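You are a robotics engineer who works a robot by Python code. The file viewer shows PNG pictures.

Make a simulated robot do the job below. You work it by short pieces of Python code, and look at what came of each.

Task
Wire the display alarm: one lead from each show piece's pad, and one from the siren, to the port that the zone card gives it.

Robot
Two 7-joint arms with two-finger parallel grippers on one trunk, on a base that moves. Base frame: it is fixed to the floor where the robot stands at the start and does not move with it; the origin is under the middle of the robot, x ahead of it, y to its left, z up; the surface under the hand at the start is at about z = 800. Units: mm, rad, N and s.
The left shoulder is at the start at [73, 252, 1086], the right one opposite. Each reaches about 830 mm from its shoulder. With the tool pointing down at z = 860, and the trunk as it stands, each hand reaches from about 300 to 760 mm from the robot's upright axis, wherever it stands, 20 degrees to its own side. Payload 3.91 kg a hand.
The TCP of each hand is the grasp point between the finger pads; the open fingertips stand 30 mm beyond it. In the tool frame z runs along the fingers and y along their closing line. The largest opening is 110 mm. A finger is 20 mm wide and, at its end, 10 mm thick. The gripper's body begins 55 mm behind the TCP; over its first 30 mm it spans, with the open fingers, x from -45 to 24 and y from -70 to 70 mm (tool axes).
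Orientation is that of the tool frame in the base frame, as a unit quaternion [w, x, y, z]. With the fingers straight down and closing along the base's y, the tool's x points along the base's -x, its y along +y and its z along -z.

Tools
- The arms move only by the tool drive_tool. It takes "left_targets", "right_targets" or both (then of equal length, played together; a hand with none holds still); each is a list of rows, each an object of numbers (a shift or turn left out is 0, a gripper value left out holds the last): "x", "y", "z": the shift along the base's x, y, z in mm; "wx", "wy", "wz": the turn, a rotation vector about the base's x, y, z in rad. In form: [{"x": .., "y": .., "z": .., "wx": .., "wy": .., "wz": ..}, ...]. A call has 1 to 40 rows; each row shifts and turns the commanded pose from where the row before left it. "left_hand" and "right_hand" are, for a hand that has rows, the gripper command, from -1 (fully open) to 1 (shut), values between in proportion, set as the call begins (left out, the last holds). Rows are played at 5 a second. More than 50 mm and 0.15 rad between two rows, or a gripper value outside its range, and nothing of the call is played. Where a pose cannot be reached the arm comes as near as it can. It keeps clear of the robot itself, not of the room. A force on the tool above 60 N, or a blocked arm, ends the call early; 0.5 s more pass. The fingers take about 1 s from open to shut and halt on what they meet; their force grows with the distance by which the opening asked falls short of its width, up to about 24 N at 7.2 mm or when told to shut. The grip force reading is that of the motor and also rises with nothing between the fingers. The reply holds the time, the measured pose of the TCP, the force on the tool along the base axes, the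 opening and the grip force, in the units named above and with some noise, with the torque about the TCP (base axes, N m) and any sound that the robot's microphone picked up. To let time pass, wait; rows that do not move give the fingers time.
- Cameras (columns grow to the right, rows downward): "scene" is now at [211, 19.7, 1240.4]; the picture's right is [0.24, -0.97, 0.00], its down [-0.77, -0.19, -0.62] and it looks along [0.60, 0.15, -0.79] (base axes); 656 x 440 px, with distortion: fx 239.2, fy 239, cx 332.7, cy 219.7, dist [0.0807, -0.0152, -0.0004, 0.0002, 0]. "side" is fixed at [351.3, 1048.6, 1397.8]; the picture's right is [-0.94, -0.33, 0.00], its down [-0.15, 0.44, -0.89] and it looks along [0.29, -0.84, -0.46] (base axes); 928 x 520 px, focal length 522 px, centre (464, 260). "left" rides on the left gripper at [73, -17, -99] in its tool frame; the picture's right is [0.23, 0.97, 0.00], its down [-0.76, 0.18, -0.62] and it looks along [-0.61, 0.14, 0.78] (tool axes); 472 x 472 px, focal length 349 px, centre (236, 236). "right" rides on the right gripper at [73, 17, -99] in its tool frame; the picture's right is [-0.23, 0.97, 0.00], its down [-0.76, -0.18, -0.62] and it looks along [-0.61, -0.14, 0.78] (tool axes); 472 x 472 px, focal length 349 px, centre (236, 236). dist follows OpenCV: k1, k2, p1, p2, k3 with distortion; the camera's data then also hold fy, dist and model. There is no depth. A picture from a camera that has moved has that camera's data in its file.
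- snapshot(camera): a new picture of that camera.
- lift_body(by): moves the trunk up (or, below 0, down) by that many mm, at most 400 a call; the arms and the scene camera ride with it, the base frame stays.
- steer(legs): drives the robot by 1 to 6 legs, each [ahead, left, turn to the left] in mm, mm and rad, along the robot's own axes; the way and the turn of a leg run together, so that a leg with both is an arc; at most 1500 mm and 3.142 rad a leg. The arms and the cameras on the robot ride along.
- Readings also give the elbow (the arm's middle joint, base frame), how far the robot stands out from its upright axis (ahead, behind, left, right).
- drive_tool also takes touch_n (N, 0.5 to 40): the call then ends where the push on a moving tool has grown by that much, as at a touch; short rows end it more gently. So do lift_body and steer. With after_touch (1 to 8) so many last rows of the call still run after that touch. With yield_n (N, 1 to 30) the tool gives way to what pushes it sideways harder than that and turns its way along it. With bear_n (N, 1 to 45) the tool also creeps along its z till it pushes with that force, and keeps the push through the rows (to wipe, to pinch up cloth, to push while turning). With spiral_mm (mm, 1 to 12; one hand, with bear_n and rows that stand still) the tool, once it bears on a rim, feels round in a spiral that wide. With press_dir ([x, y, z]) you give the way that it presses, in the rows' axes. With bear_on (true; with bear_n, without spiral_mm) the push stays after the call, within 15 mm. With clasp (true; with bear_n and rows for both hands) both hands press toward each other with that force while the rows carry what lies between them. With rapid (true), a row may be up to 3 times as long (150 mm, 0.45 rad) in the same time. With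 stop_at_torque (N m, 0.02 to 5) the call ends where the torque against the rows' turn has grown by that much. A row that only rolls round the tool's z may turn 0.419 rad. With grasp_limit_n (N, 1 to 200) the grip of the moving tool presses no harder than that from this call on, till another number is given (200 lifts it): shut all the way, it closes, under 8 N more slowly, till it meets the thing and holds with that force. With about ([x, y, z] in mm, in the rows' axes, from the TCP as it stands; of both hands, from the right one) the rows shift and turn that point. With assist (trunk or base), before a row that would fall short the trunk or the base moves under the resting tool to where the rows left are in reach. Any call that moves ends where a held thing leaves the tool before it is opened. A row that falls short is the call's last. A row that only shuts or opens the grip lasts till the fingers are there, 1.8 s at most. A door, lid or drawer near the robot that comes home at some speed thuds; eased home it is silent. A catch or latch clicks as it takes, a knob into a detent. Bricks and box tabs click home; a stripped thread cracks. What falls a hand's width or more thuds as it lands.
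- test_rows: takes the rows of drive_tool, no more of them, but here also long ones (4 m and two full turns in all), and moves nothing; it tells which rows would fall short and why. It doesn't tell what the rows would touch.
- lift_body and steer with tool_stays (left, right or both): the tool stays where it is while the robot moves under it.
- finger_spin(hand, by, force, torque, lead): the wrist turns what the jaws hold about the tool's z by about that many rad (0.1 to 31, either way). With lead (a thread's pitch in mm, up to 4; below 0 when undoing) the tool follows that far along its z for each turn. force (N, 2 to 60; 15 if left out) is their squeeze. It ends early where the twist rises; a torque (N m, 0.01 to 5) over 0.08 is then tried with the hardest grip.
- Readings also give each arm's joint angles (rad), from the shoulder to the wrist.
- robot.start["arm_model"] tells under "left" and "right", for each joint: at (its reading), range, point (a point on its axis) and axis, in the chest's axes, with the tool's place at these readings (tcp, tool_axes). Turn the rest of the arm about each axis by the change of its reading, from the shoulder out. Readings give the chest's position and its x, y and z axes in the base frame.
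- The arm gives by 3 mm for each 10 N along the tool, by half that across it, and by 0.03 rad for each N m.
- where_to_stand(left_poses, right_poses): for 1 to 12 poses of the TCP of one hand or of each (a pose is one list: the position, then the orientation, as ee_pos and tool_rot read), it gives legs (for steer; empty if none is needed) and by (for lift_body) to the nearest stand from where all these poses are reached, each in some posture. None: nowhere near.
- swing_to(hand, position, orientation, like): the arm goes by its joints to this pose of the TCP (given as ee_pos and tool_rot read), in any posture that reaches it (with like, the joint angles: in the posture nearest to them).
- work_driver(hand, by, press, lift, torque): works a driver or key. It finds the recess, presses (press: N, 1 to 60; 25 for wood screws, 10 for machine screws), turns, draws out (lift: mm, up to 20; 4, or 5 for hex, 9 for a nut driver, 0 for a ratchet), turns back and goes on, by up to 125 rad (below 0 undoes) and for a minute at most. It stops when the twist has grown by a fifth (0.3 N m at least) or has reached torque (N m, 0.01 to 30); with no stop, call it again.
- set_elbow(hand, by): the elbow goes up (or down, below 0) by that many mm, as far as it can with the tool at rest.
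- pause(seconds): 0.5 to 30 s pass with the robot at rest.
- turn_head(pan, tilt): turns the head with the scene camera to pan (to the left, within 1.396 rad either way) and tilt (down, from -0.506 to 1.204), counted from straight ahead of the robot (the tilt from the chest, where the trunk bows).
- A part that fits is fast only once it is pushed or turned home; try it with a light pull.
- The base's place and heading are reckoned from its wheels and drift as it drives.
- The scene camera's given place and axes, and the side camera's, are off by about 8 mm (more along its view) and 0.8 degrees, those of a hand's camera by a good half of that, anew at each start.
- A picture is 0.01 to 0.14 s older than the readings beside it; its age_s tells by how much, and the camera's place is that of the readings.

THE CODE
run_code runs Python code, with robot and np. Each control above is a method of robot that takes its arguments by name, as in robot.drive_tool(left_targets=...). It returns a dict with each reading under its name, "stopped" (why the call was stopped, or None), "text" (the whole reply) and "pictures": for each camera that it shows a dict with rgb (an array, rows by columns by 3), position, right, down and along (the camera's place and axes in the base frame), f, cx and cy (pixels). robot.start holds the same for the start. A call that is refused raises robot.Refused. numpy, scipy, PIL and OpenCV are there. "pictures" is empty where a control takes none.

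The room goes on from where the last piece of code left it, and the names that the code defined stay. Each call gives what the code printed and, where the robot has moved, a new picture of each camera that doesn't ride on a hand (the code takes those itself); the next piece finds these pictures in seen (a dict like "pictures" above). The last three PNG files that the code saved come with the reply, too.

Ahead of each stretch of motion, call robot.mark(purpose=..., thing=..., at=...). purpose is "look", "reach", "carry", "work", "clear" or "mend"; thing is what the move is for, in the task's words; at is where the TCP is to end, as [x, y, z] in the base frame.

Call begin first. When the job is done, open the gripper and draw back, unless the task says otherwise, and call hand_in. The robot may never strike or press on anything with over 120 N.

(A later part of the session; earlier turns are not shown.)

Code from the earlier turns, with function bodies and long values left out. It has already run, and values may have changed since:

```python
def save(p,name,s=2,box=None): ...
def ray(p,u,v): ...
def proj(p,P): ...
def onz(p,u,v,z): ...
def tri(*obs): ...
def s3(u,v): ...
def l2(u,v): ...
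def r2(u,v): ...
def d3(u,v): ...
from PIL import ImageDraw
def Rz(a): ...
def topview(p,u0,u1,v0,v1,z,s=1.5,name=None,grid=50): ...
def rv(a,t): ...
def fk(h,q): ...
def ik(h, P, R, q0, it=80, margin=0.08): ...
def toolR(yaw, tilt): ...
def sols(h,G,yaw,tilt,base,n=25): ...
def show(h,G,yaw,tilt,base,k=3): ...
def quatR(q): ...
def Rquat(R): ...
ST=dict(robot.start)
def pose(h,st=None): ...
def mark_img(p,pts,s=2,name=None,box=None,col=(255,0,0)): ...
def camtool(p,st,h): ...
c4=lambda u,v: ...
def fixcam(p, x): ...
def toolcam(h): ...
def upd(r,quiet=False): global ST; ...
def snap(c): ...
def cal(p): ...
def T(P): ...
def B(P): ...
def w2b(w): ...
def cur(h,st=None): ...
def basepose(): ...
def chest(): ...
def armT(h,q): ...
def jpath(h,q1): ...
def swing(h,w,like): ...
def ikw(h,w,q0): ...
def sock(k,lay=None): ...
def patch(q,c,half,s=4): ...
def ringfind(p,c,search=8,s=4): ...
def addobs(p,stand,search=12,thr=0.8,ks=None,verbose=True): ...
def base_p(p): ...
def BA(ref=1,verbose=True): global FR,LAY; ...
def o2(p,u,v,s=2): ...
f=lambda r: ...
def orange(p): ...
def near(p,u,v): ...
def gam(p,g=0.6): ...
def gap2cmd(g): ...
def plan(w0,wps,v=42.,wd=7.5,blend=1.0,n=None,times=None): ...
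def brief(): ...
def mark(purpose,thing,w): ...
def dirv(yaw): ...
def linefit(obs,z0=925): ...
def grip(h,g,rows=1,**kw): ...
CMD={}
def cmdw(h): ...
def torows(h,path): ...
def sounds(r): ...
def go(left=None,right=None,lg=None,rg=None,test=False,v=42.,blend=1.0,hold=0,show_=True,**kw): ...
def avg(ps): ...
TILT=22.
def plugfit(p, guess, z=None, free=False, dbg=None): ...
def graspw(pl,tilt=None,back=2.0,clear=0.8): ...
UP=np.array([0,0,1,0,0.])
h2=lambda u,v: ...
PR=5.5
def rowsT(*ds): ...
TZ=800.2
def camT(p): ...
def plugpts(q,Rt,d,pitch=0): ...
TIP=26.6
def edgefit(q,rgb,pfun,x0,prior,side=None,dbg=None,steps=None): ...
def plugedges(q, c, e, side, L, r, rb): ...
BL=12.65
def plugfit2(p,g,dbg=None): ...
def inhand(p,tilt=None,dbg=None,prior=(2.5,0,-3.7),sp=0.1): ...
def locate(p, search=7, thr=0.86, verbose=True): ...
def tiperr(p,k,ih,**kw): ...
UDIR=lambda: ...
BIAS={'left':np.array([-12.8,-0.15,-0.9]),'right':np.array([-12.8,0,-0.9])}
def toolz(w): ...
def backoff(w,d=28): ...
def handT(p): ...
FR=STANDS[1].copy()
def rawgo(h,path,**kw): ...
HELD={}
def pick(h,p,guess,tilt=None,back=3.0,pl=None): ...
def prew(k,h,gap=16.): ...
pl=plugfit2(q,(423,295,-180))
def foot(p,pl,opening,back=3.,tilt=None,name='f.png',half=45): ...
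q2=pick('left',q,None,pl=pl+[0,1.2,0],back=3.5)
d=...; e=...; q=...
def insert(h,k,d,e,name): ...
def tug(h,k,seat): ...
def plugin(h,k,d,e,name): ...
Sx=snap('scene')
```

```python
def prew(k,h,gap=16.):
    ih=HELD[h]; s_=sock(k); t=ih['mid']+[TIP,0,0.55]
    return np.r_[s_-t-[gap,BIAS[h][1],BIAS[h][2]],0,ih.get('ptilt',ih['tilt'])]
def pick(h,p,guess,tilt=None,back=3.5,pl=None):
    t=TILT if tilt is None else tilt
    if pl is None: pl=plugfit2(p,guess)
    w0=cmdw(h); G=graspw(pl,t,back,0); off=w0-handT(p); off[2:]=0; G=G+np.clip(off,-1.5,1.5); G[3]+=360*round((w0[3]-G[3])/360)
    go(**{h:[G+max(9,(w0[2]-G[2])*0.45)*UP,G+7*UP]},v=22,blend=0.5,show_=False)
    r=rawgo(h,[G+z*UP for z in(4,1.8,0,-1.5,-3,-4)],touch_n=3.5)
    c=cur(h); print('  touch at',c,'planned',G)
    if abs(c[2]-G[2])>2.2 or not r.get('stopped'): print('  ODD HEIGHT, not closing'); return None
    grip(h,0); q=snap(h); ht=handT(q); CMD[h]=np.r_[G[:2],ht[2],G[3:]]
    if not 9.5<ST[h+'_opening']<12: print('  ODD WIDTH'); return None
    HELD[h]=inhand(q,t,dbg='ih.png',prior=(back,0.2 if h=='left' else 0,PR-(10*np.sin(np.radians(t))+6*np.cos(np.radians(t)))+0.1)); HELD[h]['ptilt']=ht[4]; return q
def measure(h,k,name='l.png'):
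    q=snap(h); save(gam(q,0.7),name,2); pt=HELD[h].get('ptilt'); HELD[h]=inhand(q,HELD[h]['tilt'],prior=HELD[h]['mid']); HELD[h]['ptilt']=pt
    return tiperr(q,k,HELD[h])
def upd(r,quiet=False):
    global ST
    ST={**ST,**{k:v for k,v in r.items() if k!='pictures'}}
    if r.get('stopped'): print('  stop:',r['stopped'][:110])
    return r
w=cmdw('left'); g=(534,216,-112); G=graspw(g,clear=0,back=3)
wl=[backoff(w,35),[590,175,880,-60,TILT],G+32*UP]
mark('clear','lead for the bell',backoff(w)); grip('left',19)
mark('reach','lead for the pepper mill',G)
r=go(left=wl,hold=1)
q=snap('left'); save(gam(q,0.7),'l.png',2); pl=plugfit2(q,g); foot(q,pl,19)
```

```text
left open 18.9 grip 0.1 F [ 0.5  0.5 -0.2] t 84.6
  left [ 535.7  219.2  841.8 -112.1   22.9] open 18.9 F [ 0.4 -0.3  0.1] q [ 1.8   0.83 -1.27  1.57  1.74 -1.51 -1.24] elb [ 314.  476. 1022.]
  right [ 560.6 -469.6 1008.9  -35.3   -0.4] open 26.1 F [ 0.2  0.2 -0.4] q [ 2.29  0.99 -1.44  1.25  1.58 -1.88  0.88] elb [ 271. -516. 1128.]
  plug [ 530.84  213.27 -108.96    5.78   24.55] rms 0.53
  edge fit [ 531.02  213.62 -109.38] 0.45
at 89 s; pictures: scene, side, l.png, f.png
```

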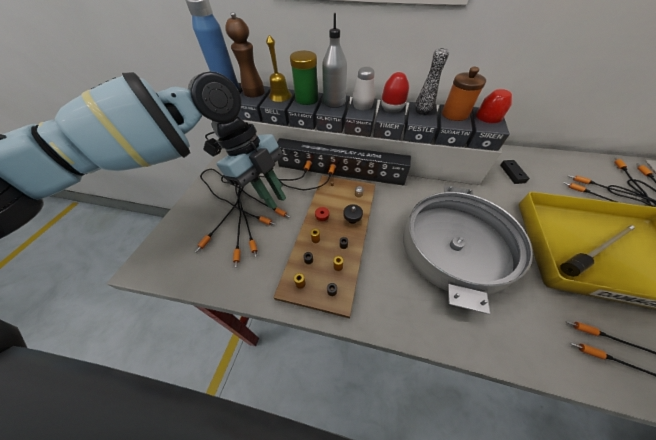

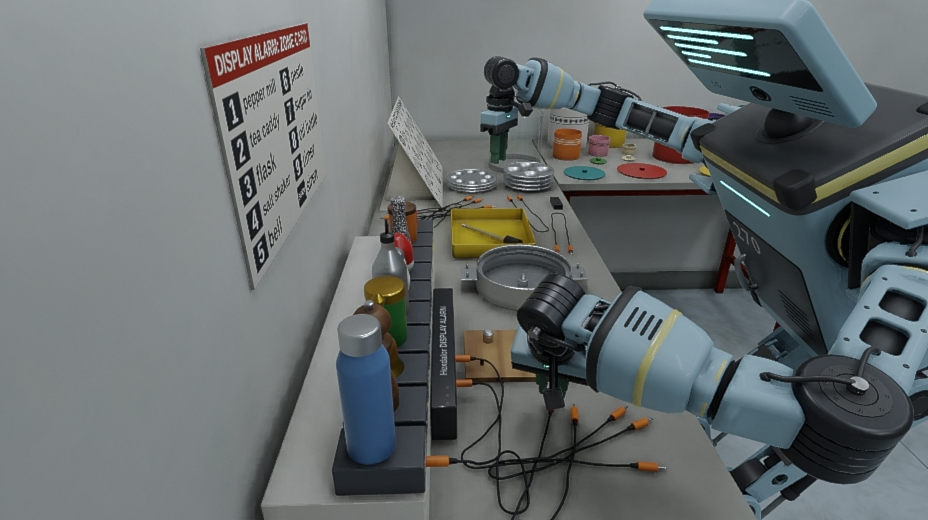

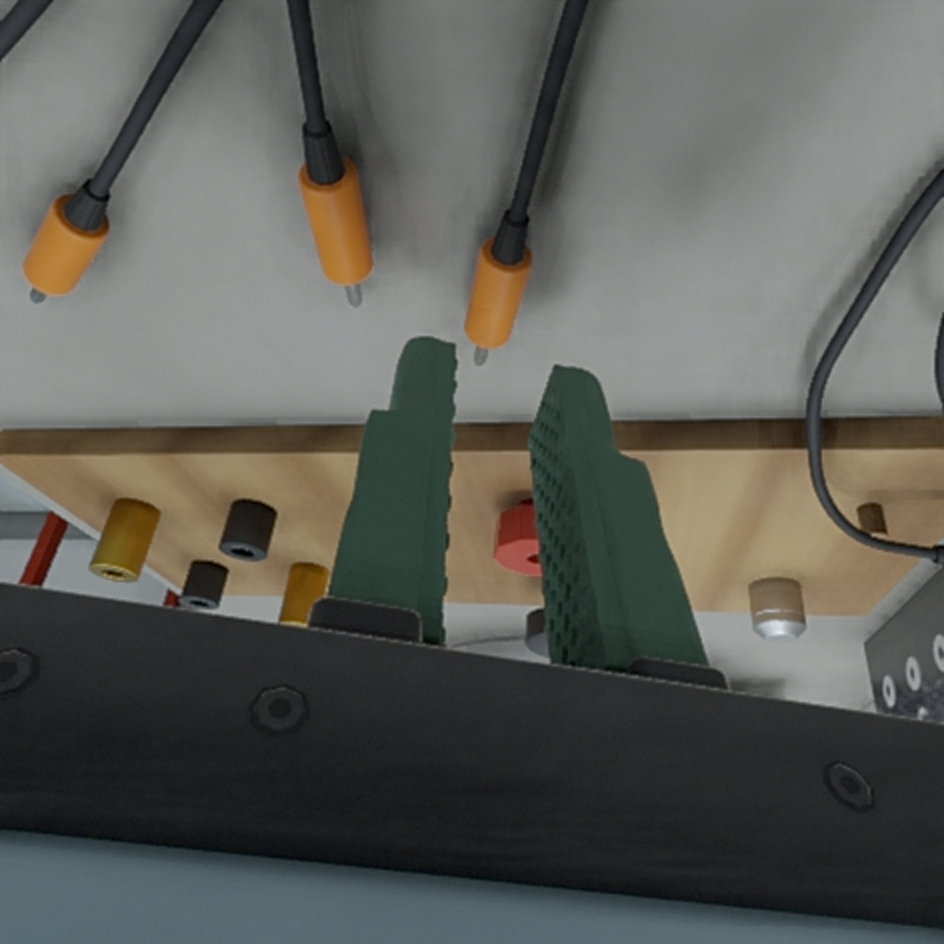

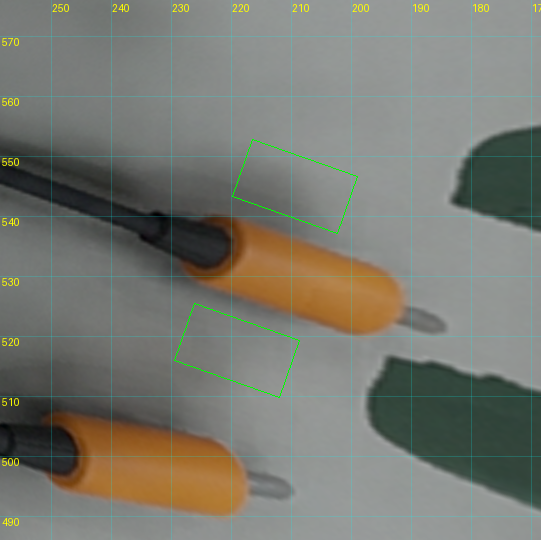

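```python
def sync(h,p):
    w=cmdw(h); ht=handT(p); w[3:]=ht[3:]; w[2]=ht[2]; CMD[h]=w
def roll(h):
    R=Rz(FR[2]).T@pose(h)[1]; return round(np.degrees(np.arcsin(R[2,1])),2)
sync('left',q); print('roll',roll('left'))
q2=pick('left',q,None,pl=pl)
if q2 is not None:
    W=prew(1,'left'); w=cmdw('left')
    wl=[w+[0,0,45,0,0],[585,235,872,-45,TILT],W+[-12,0,20,0,0],W]
    mark('carry',"lead for the pepper mill, to port 1",prew(1,'left',-13))
    r=go(left=wl,hold=2); d,e=measure('left',1)
```

```text
roll 0.08
  stop: stopped in row 5 (left hand): the force on the tool changed by as much as was asked; the commanded pose now li
  touch at [ 531.9  217.8  809.1 -109.3   21.8] planned [ 533.1  216.8  809.5 -109.4   22. ]
  left open 10.7 grip 24.4 F [-0.9  0.4  0.1] t 91.6
  in hand [ 2.08  0.19 -3.7 ] pitch 2.0 tip [28.67  0.19 -2.75] rms 0.32
  left [641.1 255.3 835.    0.5  21.9] open 10.7 F [ 0.1 -0.  -0.6] q [ 1.82  0.76 -1.31  1.6   1.08 -1.37  0.84] elb [ 328.  457. 1020.]
  right [ 560.6 -469.6 1008.9  -35.3   -0.4] open 26.1 F [-0.4 -0.4 -0.2] q [ 2.29  0.99 -1.44  1.25  1.58 -1.88  0.88] elb [ 271. -516. 1128.]
  in hand [ 2.    0.28 -3.69] pitch 2.2 tip [28.58  0.28 -2.67] rms 0.16
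left [(2, 0.95, [1.6, -0.9]), (4, 0.95, [2.3, -0.8])]
  locate: shift [-1.2  0.4 -2.4] turn [-0. -0.  0.] rms 0.01
  socket - tip [17.35 -1.58 -0.88] plug yaw, pitch [0.4 2.1]
at 96 s; pictures: scene, side, ih.png, l.png
```

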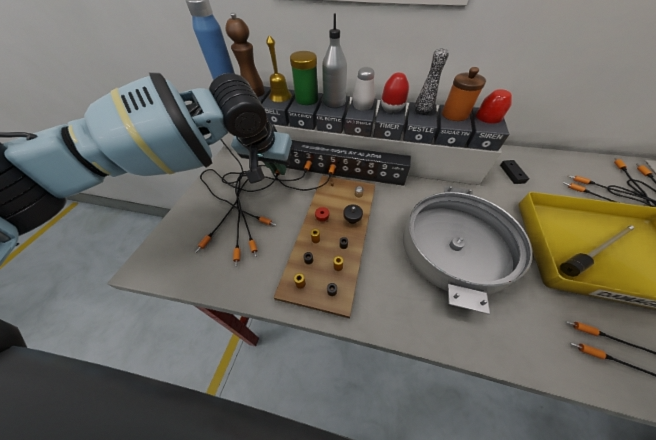

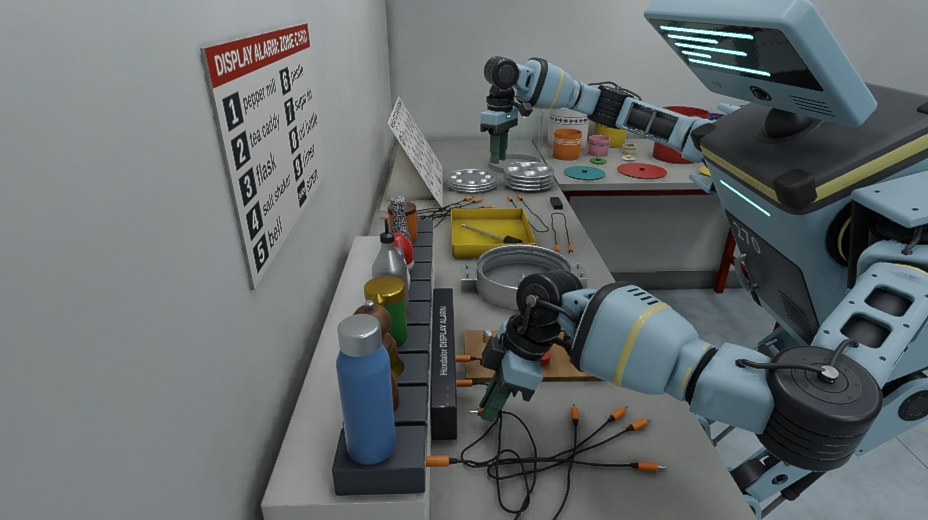

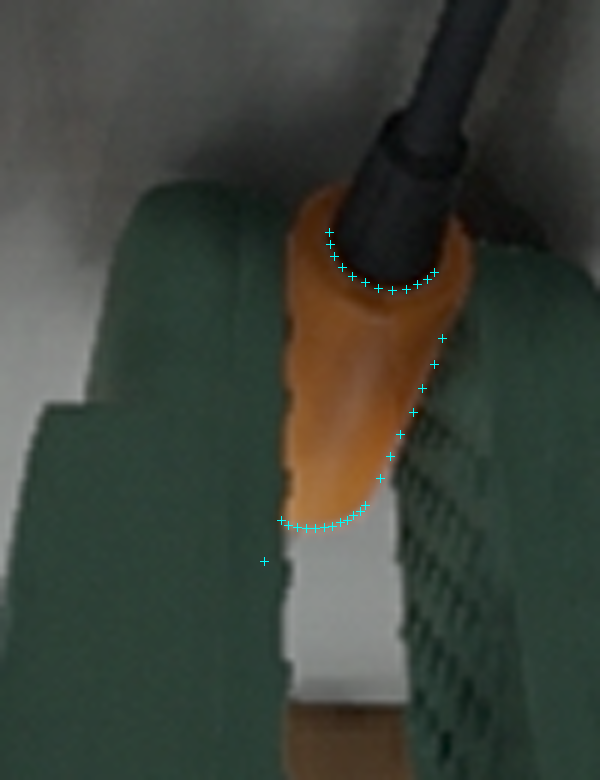

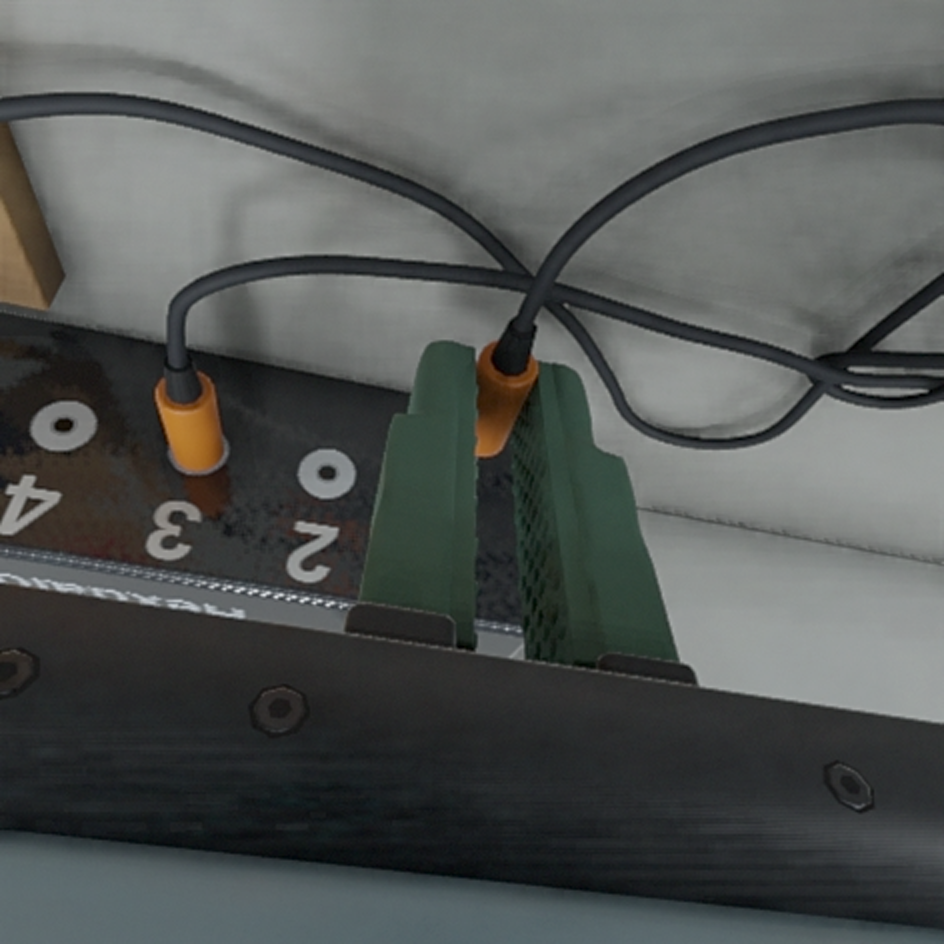

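```python
ok=plugin('left',1,d,e,'lead for the pepper mill, into port 1')
if ok:
    w=cmdw('left'); g=(502,236,-98); G=graspw(g,clear=0,back=3)
    wl=[backoff(w,35),[570,245,885,-55,TILT],G+32*UP]
    mark('clear','lead for the pepper mill',backoff(w)); grip('left',19)
    mark('reach','other plug of the lead for the pepper mill',G)
    r=go(left=wl,hold=1)
    q=snap('left'); save(gam(q,0.7),'l.png',2); pl=plugfit2(q,g); foot(q,pl,19)
```

```text
stop: stopped in row 14 (left hand): the force on the tool changed by as much as was asked; the commanded pose now l
  > heard: snap
  short of seat by -0.3 F [-3.6  0.3 -0.1] t 99.6
  in hand [ 1.85  0.26 -3.67] pitch 1.9 tip [28.44  0.26 -2.78] rms 0.24
  socket - tip [-14.34  -0.31  -0.04] plug yaw, pitch [ 0.5 -0. ]
  tug F [ 2.5  0.3 -3. ]
  in hand [ 1.9   0.25 -3.68] pitch 1.9 tip [28.49  0.25 -2.79] rms 0.2
  socket - tip [-12.64  -0.45  -1.33] plug yaw, pitch [0.5 0.5]
SEATED 1
  left open 18.9 grip 0.0 F [-0.4 -0.1 -0.4] t 100.9
  left [501.2 237.8 840.6 -97.7  21.9] open 18.9 F [-0.5 -0.   0.6] q [ 1.72  0.99 -1.22  1.8   1.68 -1.42 -0.94] elb [ 275.  509. 1019.]
  right [ 560.5 -469.6 1009.1  -35.3   -0.4] open 26.1 F [-0.3  0.8  0.2] q [ 2.29  0.99 -1.44  1.25  1.58 -1.88  0.88] elb [ 272. -518. 1131.]
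  plug [ 501.27  237.74 -101.28    5.77   24.13] rms 0.55
  edge fit [ 501.29  237.56 -101.22] 0.43
at 104 s; pictures: scene, side, seat.png, l.png, f.png
```

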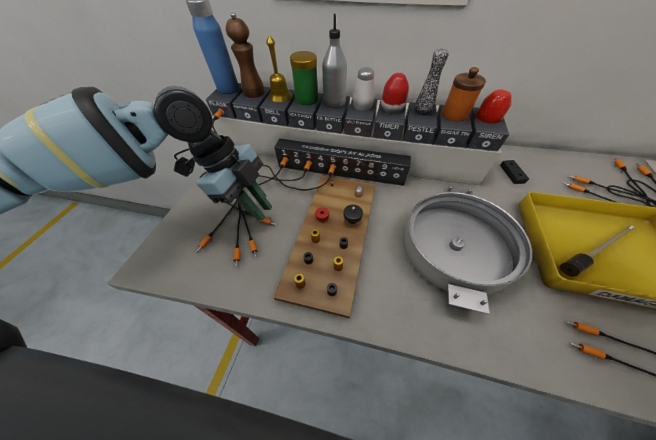

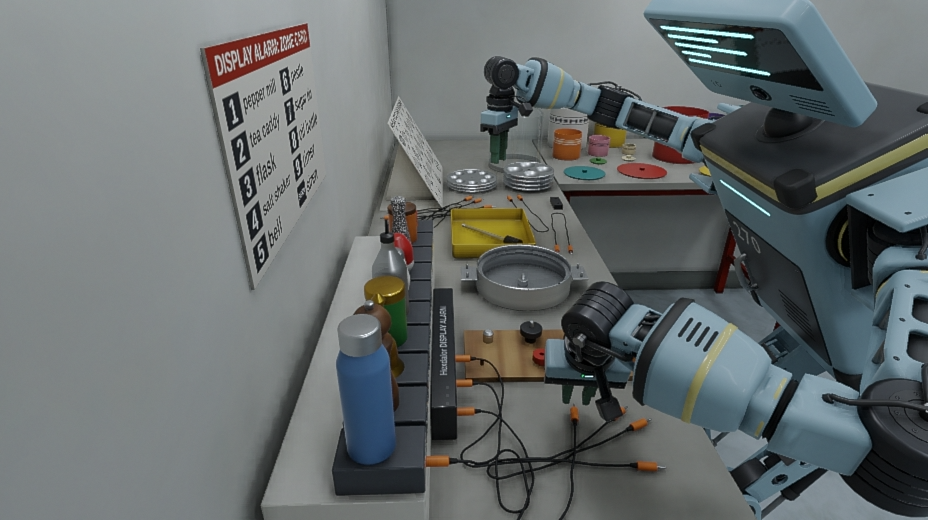

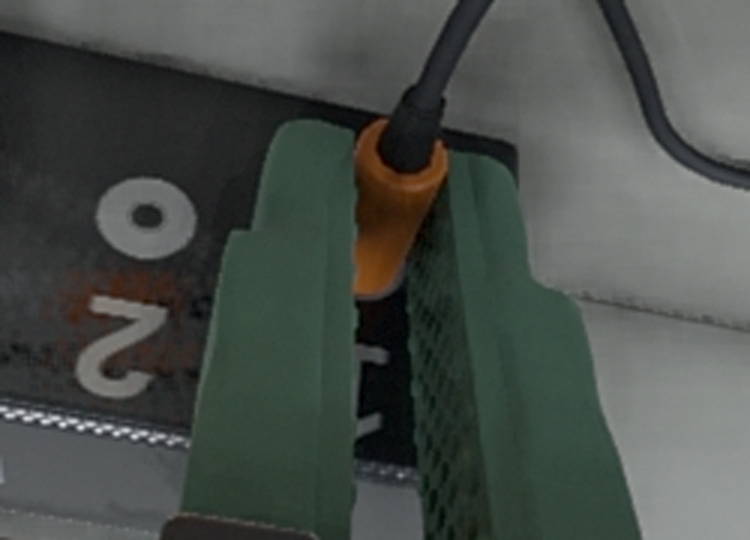

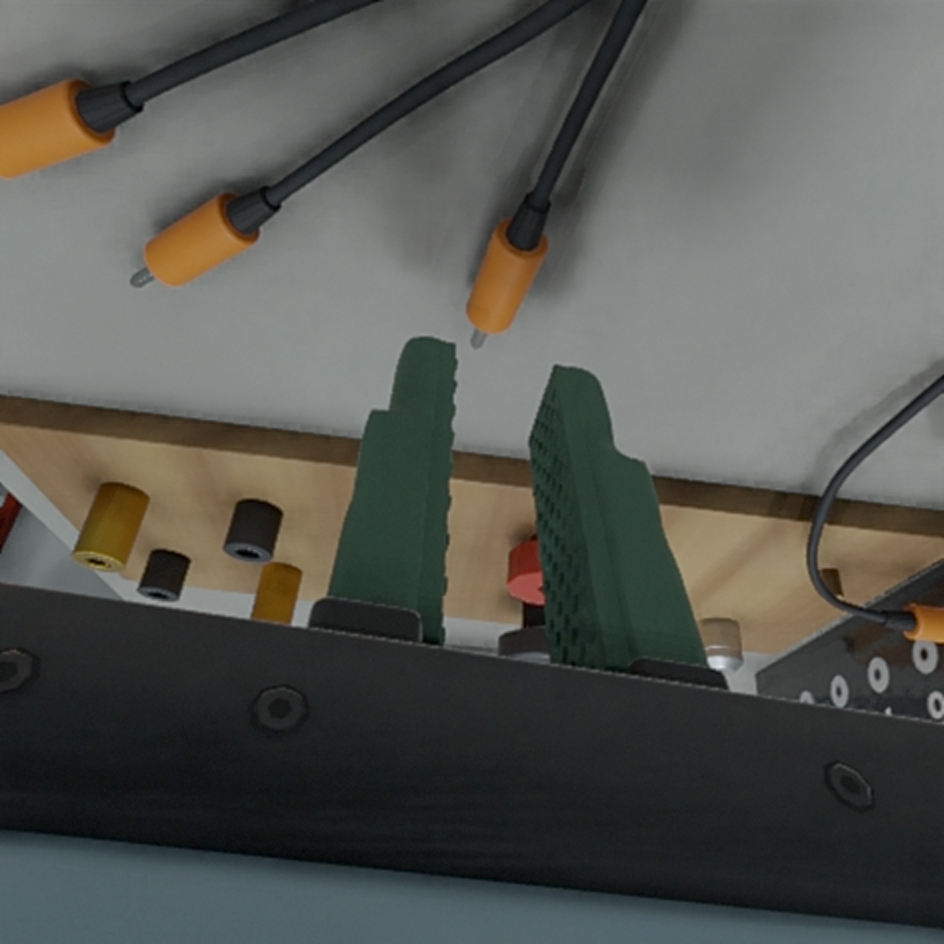

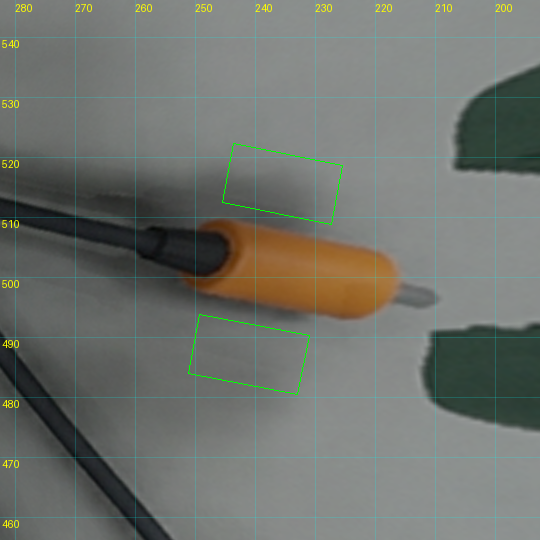

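```python
sync('left',q); q2=pick('left',q,None,pl=pl,back=4)
if q2 is not None:
    W=prew('pepper mill','left'); w=cmdw('left')
    wl=[w+[5,8,60,0,0],[580,305,930,-45,TILT],W+[-25,-3,4,0,0],W]
    mark('carry',"lead for the pepper mill, to its pad",prew('pepper mill','left',-13))
    r=go(left=wl,hold=2); d,e=measure('left','pepper mill')
```

```text
stop: stopped in row 6 (left hand): the force on the tool changed by as much as was asked; the commanded pose now li
  touch at [ 503.3  243.1  809.2 -101.1   22. ] planned [ 502.8  243.   809.5 -101.2   22. ]
  left open 10.8 grip 24.6 F [ 0.1 -0.5 -0.3] t 107.8
  in hand [ 3.92  0.47 -3.69] pitch -3.4 tip [30.47  0.47 -5.27] rms 0.38
  left [680.6 349.5 921.3  -0.2  21.8] open 10.8 F [ 0.1 -0.   0.5] q [ 1.95  0.82 -1.22  1.36  1.23 -1.45  0.5 ] elb [ 326.  472. 1063.]
  right [ 560.4 -469.5 1009.4  -35.3   -0.4] open 26.1 F [-0.1  0.5  0.6] q [ 2.29  0.99 -1.44  1.25  1.58 -1.88  0.88] elb [ 272. -518. 1131.]
  in hand [ 3.86  0.55 -3.68] pitch -2.9 tip [30.43  0.55 -5.04] rms 0.41
left [('bell', 0.95, [0.1, -0.3])]
  locate: shift [-0.1  0.3 -0. ] turn [-0. -0. -0.] rms 0.0
  socket - tip [14.59  1.35  0.03] plug yaw, pitch [-0.1 -3.1]
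at 112 s; pictures: scene, side, ih.png, l.png
```

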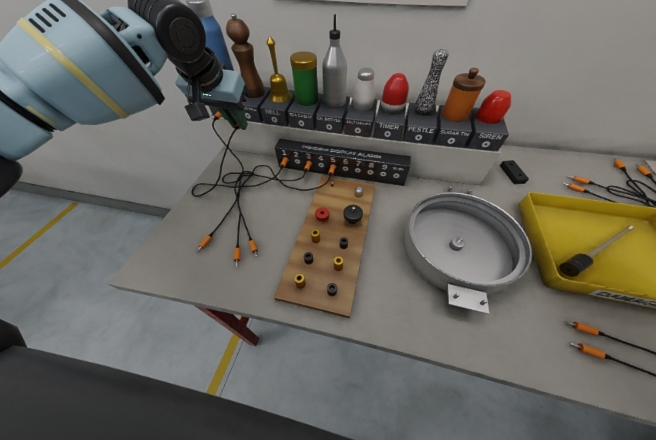

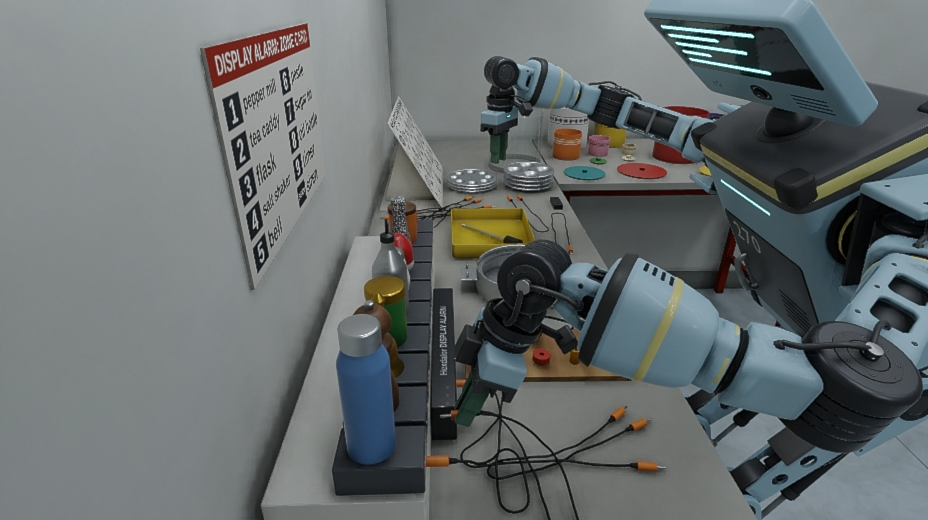

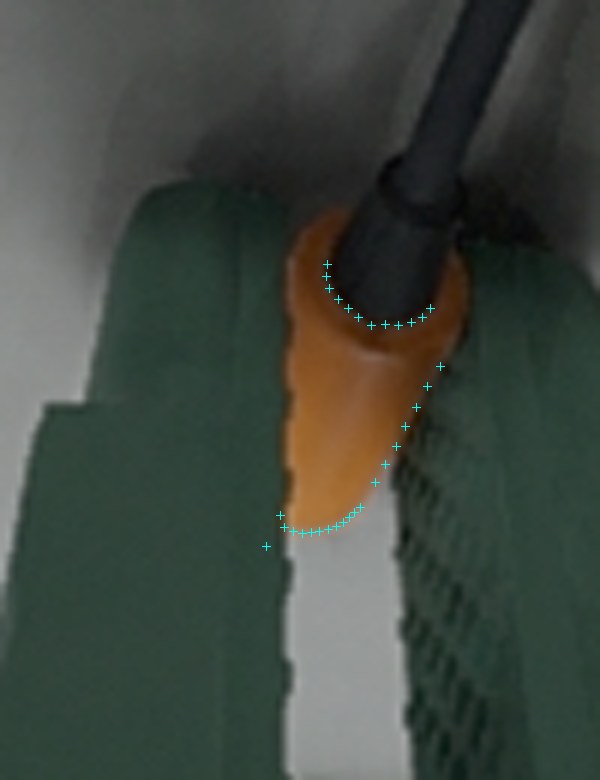

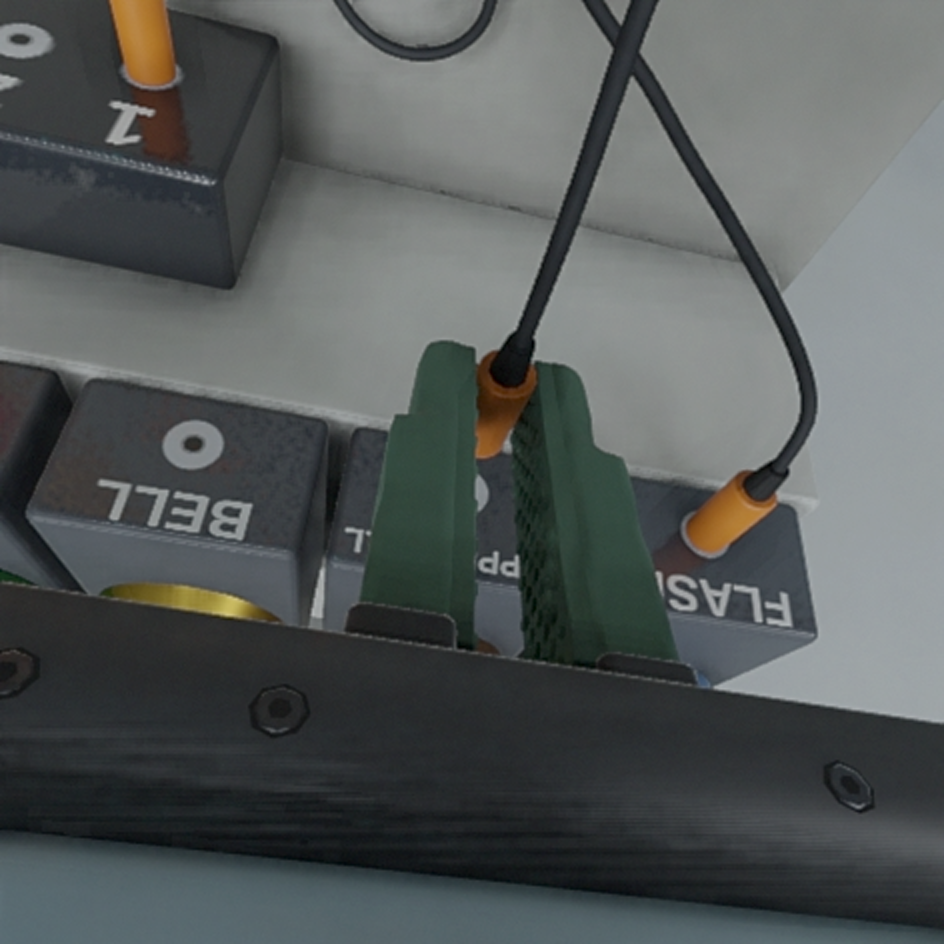

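```python
def pick(h,p,guess,tilt=None,back=4.0,pl=None):
    t=TILT if tilt is None else tilt
    if pl is None: pl=plugfit2(p,guess)
    sync(h,p); w0=cmdw(h); G=graspw(pl,t,back,0); off=w0-handT(p); off[2:]=0; G=G+np.clip(off,-1.5,1.5); G[3]+=360*round((w0[3]-G[3])/360)
    go(**{h:[G+max(9,(w0[2]-G[2])*0.45)*UP,G+7*UP]},v=22,blend=0.5,show_=False)
    r=rawgo(h,[G+z*UP for z in(4,1.8,0,-1.5,-3,-4)],touch_n=3.5)
    c=cur(h); print('  touch at',c,'planned',G)
    if abs(c[2]-G[2])>2.2 or not r.get('stopped'): print('  ODD HEIGHT, not closing'); return None
    grip(h,0); q=snap(h); ht=handT(q); CMD[h]=np.r_[G[:2],ht[2],G[3:]]
    if not 9.5<ST[h+'_opening']<12: print('  ODD WIDTH'); return None
    pr=np.array([back,0.2 if h=='left' else 0,PR-(10*np.sin(np.radians(t))+6*np.cos(np.radians(t)))+0.1])
    ih=inhand(q,t,dbg='ih.png',prior=pr); pit=ih['pitch']-PB[h]+ht[4]-t
    if abs(pit)>1.5:
        pr[2]+=BL*np.sin(np.radians(abs(pit))); ih=inhand(q,t,dbg='ih.png',prior=pr)
    HELD[h]=ih; return q
PB={'left':1.0,'right':1.0}
def prew(k,h,gap=16.):
    ih=HELD[h]; s_=sock(k); pit=ih['pitch']-PB[h]; pit=pit if abs(pit)>1.5 else 0; a=np.radians(-pit); t=ih['tip']; t=np.array([t[0]*np.cos(a)-t[2]*np.sin(a),t[1],t[0]*np.sin(a)+t[2]*np.cos(a)])
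    return np.r_[s_-t-[gap,BIAS[h][1],BIAS[h][2]],0,ih['tilt']-pit]
HELD['left']['mid']=np.array([2.7,0.3,-2.8]); d,e=measure('left','pepper mill')
ok=plugin('left','pepper mill',d,e,"lead for the pepper mill, into its pad")
Sx=snap('scene'); topview(cal(Sx),340,720,130,480,804,2.5,'t1.png')
```

```text
in hand [ 2.57  0.28 -2.79] pitch -3.3 tip [29.12  0.28 -4.32] rms 0.41
left [('bell', 0.95, [0.1, -0.3])]
  locate: shift [-0.1  0.3 -0. ] turn [-0. -0. -0.] rms 0.0
  socket - tip [15.89  1.62 -0.69] plug yaw, pitch [-0.1 -3.5]
  stop: stopped in row 14 (left hand): the force on the tool changed by as much as was asked; the commanded pose now l
  > heard: snap
  short of seat by -1.6 F [-4.4 -0.6  1. ] t 115.4
  in hand [ 2.57  0.28 -2.78] pitch -3.6 tip [29.12  0.28 -4.47] rms 0.33
  socket - tip [-14.4    0.11   0.04] plug yaw, pitch [-0.2  0.5]
  tug F [-0.5  0.4  0. ]
  in hand [ 2.56  0.25 -2.78] pitch -3.5 tip [29.11  0.25 -4.4 ] rms 0.32
  socket - tip [-14.41   0.15  -0.02] plug yaw, pitch [-0.2  0.7]
SEATED pepper mill
at 116 s; pictures: scene, side, l.png, seat.png, t1.png
```

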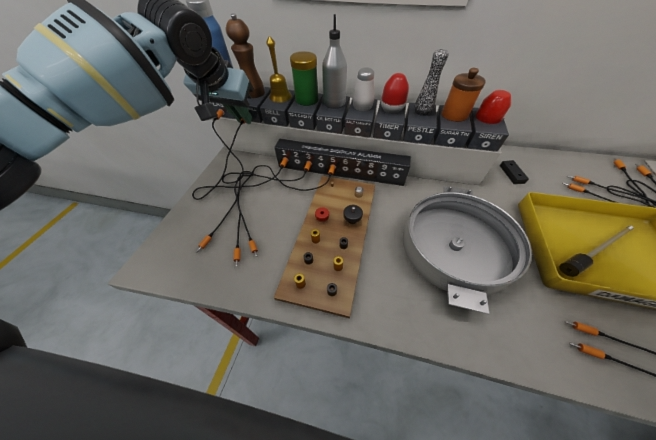

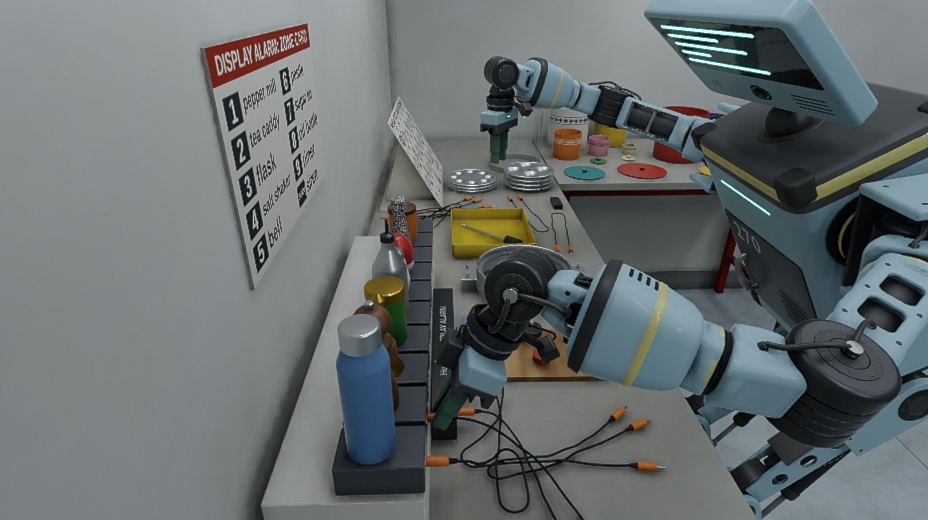

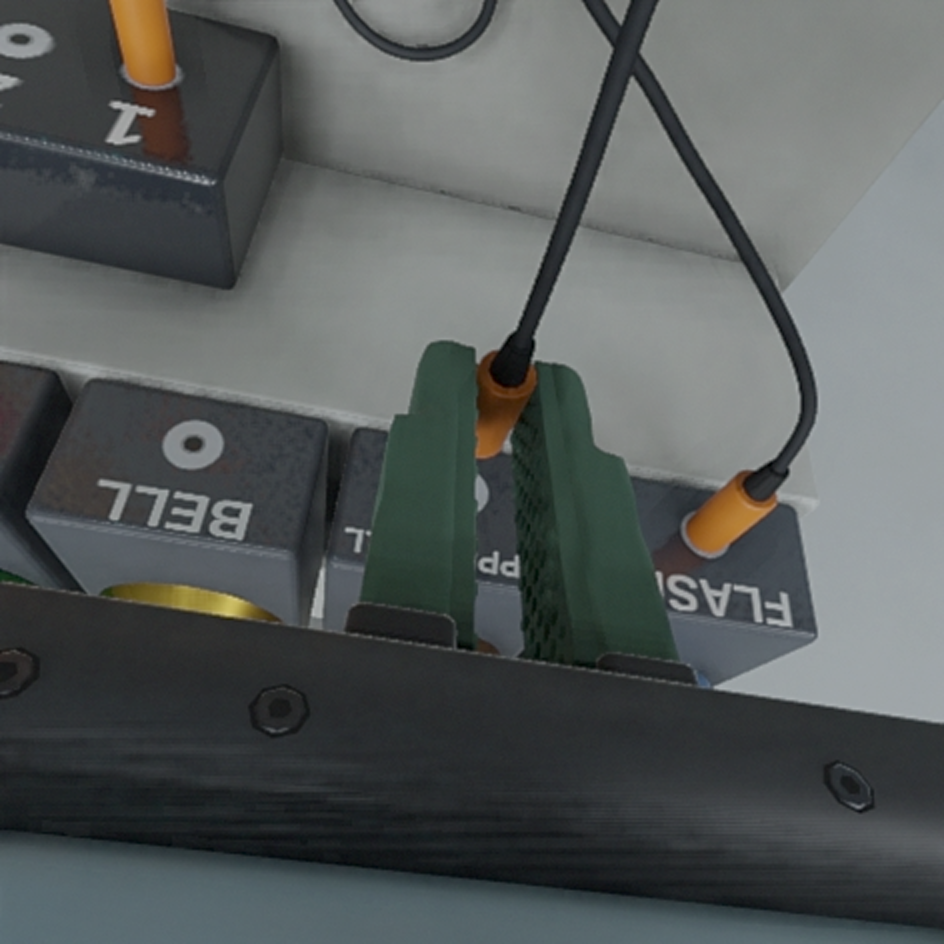

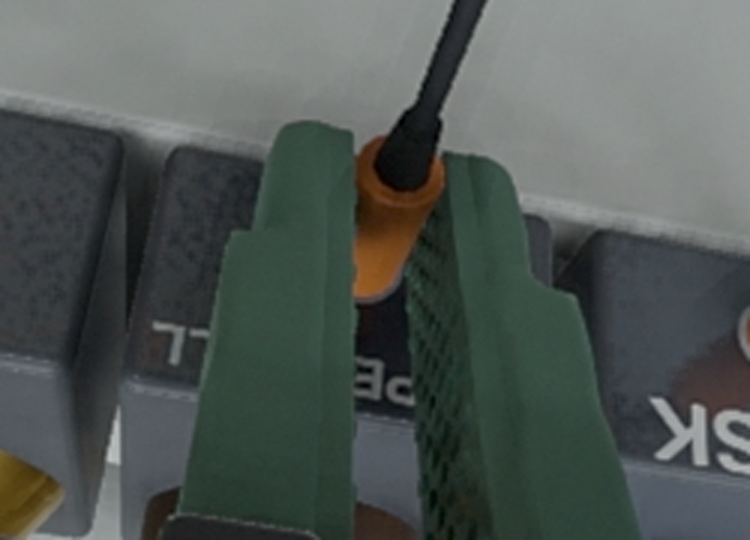

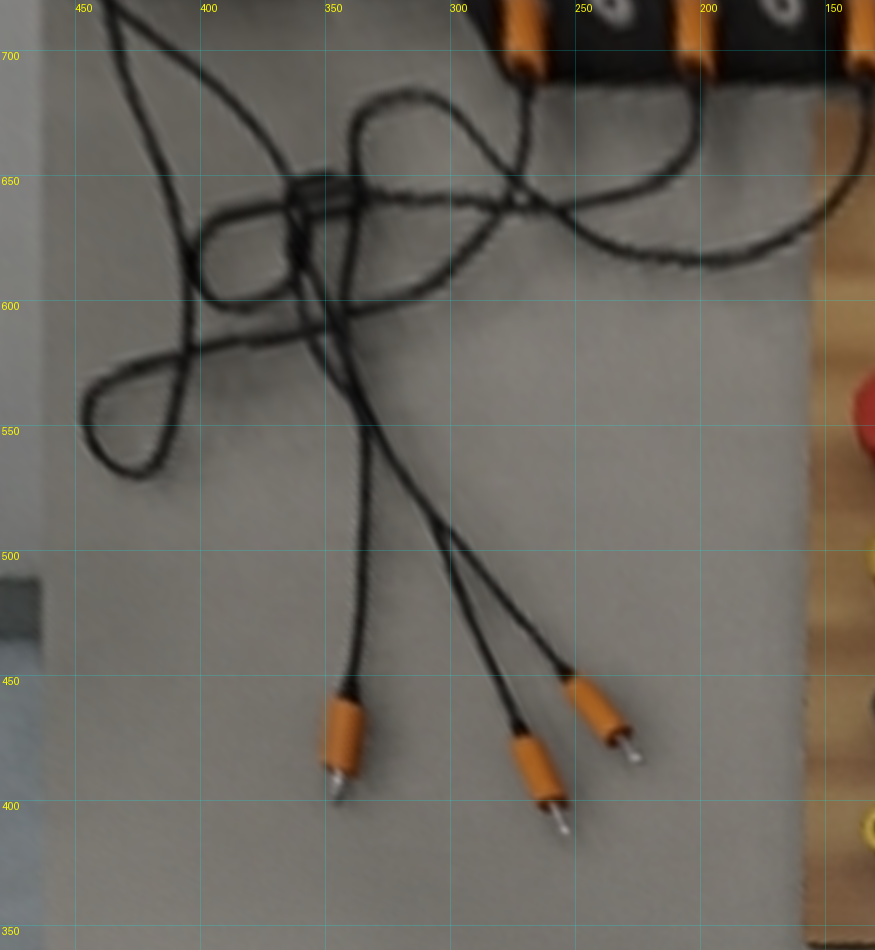

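```python
def tug(h,k,seat):
    w=cmdw(h); F=(np.array(ST[h+'_ft_force'])@Rz(FR[2]))[0]
    w1=w.copy(); w1[0]-=1.1+max(0,-F)/3.0
    r=rawgo(h,[w1,w1,w1]); F=np.array(ST[h+'_ft_force'])@Rz(FR[2]); print('  tug F',F)
    q=snap(h); ih=inhand(q,HELD[h]['tilt'],prior=HELD[h]['mid']); d2,e=tiperr(q,k,ih,verbose=False); return d2,q
w=cmdw('left'); g=(435,238,-140); G=graspw(g,clear=0,back=4)
wl=[backoff(w,38),[600,320,965,-40,TILT],[480,260,900,-120,TILT],G+32*UP]
mark('clear','lead for the pepper mill',backoff(w)); grip('left',19)
mark('reach','lead for the tea caddy',G)
r=go(left=wl,hold=1)
q=snap('left'); save(gam(q,0.7),'l.png',2); pl=plugfit2(q,g); foot(q,pl,19,4)
```

```text
left open 18.8 grip 0.1 F [-0.  -0.1 -0.1] t 116.6
  left [ 436.2  240.7  839.6 -140.1   21.7] open 18.8 F [-0.2  0.2 -0.3] q [ 1.68  0.96 -1.18  1.88  1.73 -1.67 -1.54] elb [ 278.  507. 1013.]
  right [ 560.5 -469.6 1009.   -35.3   -0.4] open 26.1 F [-0.7  0.6  1.1] q [ 2.29  0.99 -1.44  1.25  1.58 -1.87  0.88] elb [ 269. -517. 1128.]
  plug [ 432.1   240.11 -140.06    5.69   24.41] rms 0.54
  edge fit [ 432.55  240.43 -140.18] 0.36
at 121 s; pictures: scene, side, l.png, f.png
```

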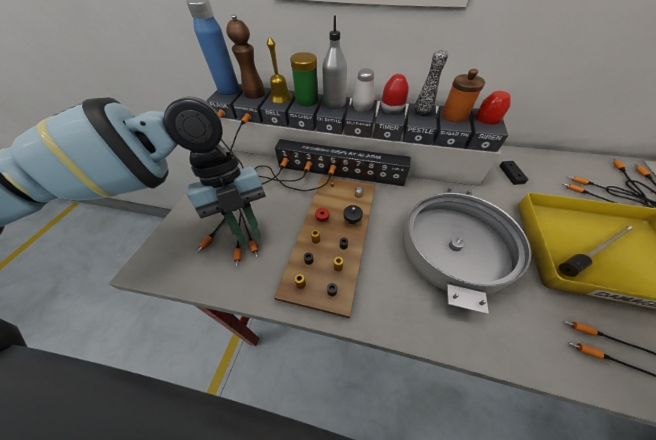

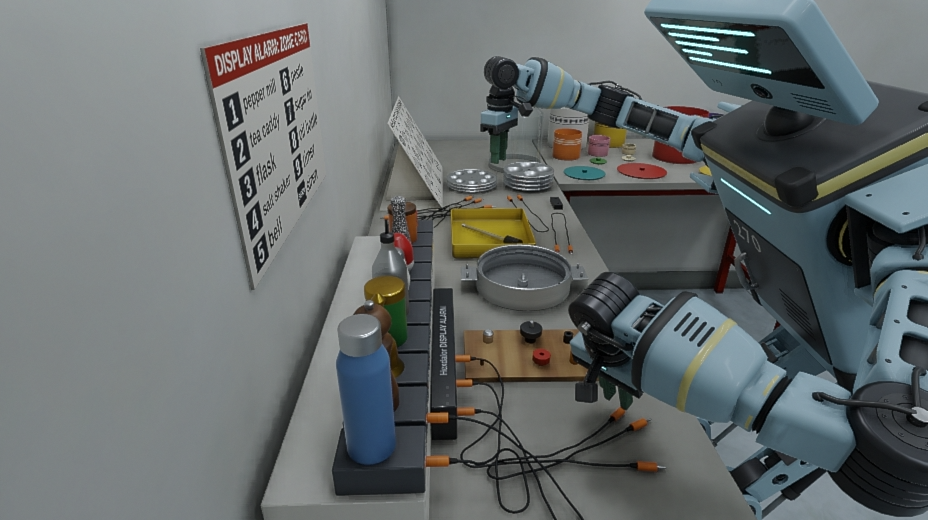

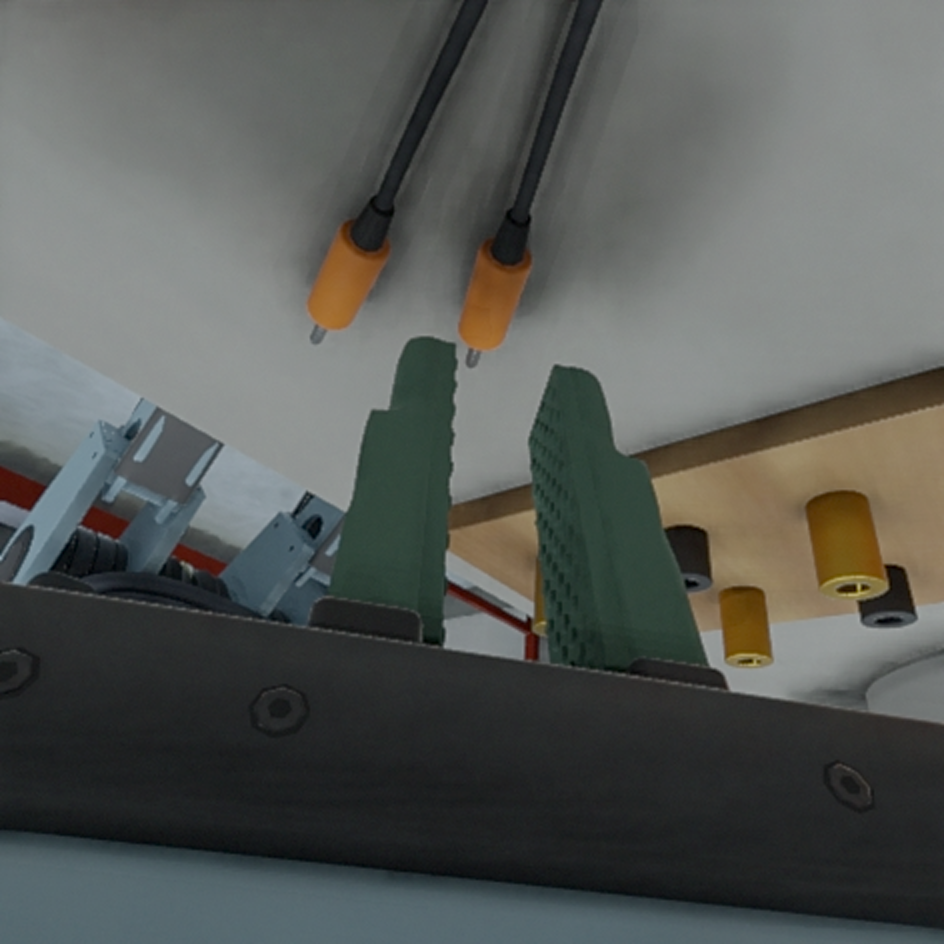

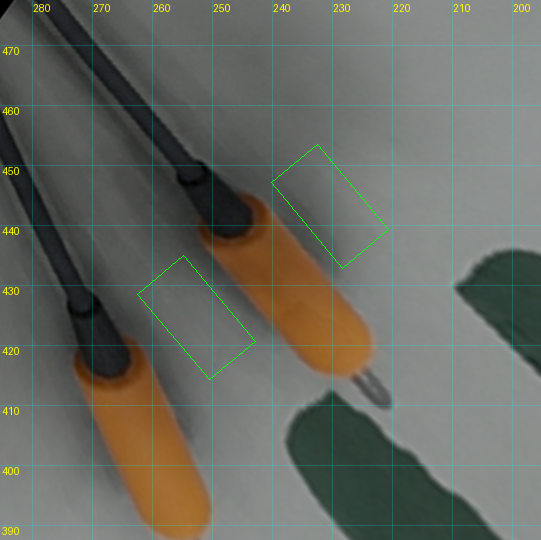

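```python
q2=pick('left',q,None,pl=pl)
if q2 is not None:
    W=prew(2,'left'); w=cmdw('left')
    wl=[w+[8,-3,50,0,0],[540,200,890,-65,TILT],W+[-14,0,28,0,0],W]
    mark('carry',"lead for the tea caddy, to port 2",prew(2,'left',-13))
    r=go(left=wl,hold=2); d,e=measure('left',2)
```

```text
stop: stopped in row 6 (left hand): the force on the tool changed by as much as was asked; the commanded pose now li
  touch at [ 436.9  242.7  808.5 -140.4   22.2] planned [ 437.1  243.2  809.5 -140.2   22. ]
  left open 10.6 grip 24.6 F [-0.2  0.1 -1. ] t 124.5
  in hand [ 4.96  0.21 -3.69] pitch 0.4 tip [31.56  0.21 -3.51] rms 0.39
  left [638.  223.6 836.7  -0.2  22.1] open 10.6 F [ 0.5  0.  -0.3] q [ 1.74  0.69 -1.21  1.62  1.   -1.45  0.86] elb [ 338.  440. 1002.]
  right [ 560.6 -469.6 1009.1  -35.3   -0.4] open 26.1 F [-0.3  0.3  0.1] q [ 2.29  0.99 -1.44  1.25  1.58 -1.87  0.88] elb [ 269. -517. 1128.]
  in hand [ 4.89  0.31 -3.69] pitch 0.8 tip [31.48  0.31 -3.33] rms 0.31
left [(4, 0.96, [0.9, -0.4])]
  locate: shift [-0.9  0.2 -0.3] turn [-0. -0. -0.] rms 0.0
  socket - tip [17.45 -2.   -2.25] plug yaw, pitch [-0.2  1. ]
at 130 s; pictures: scene, side, ih.png, l.png
```

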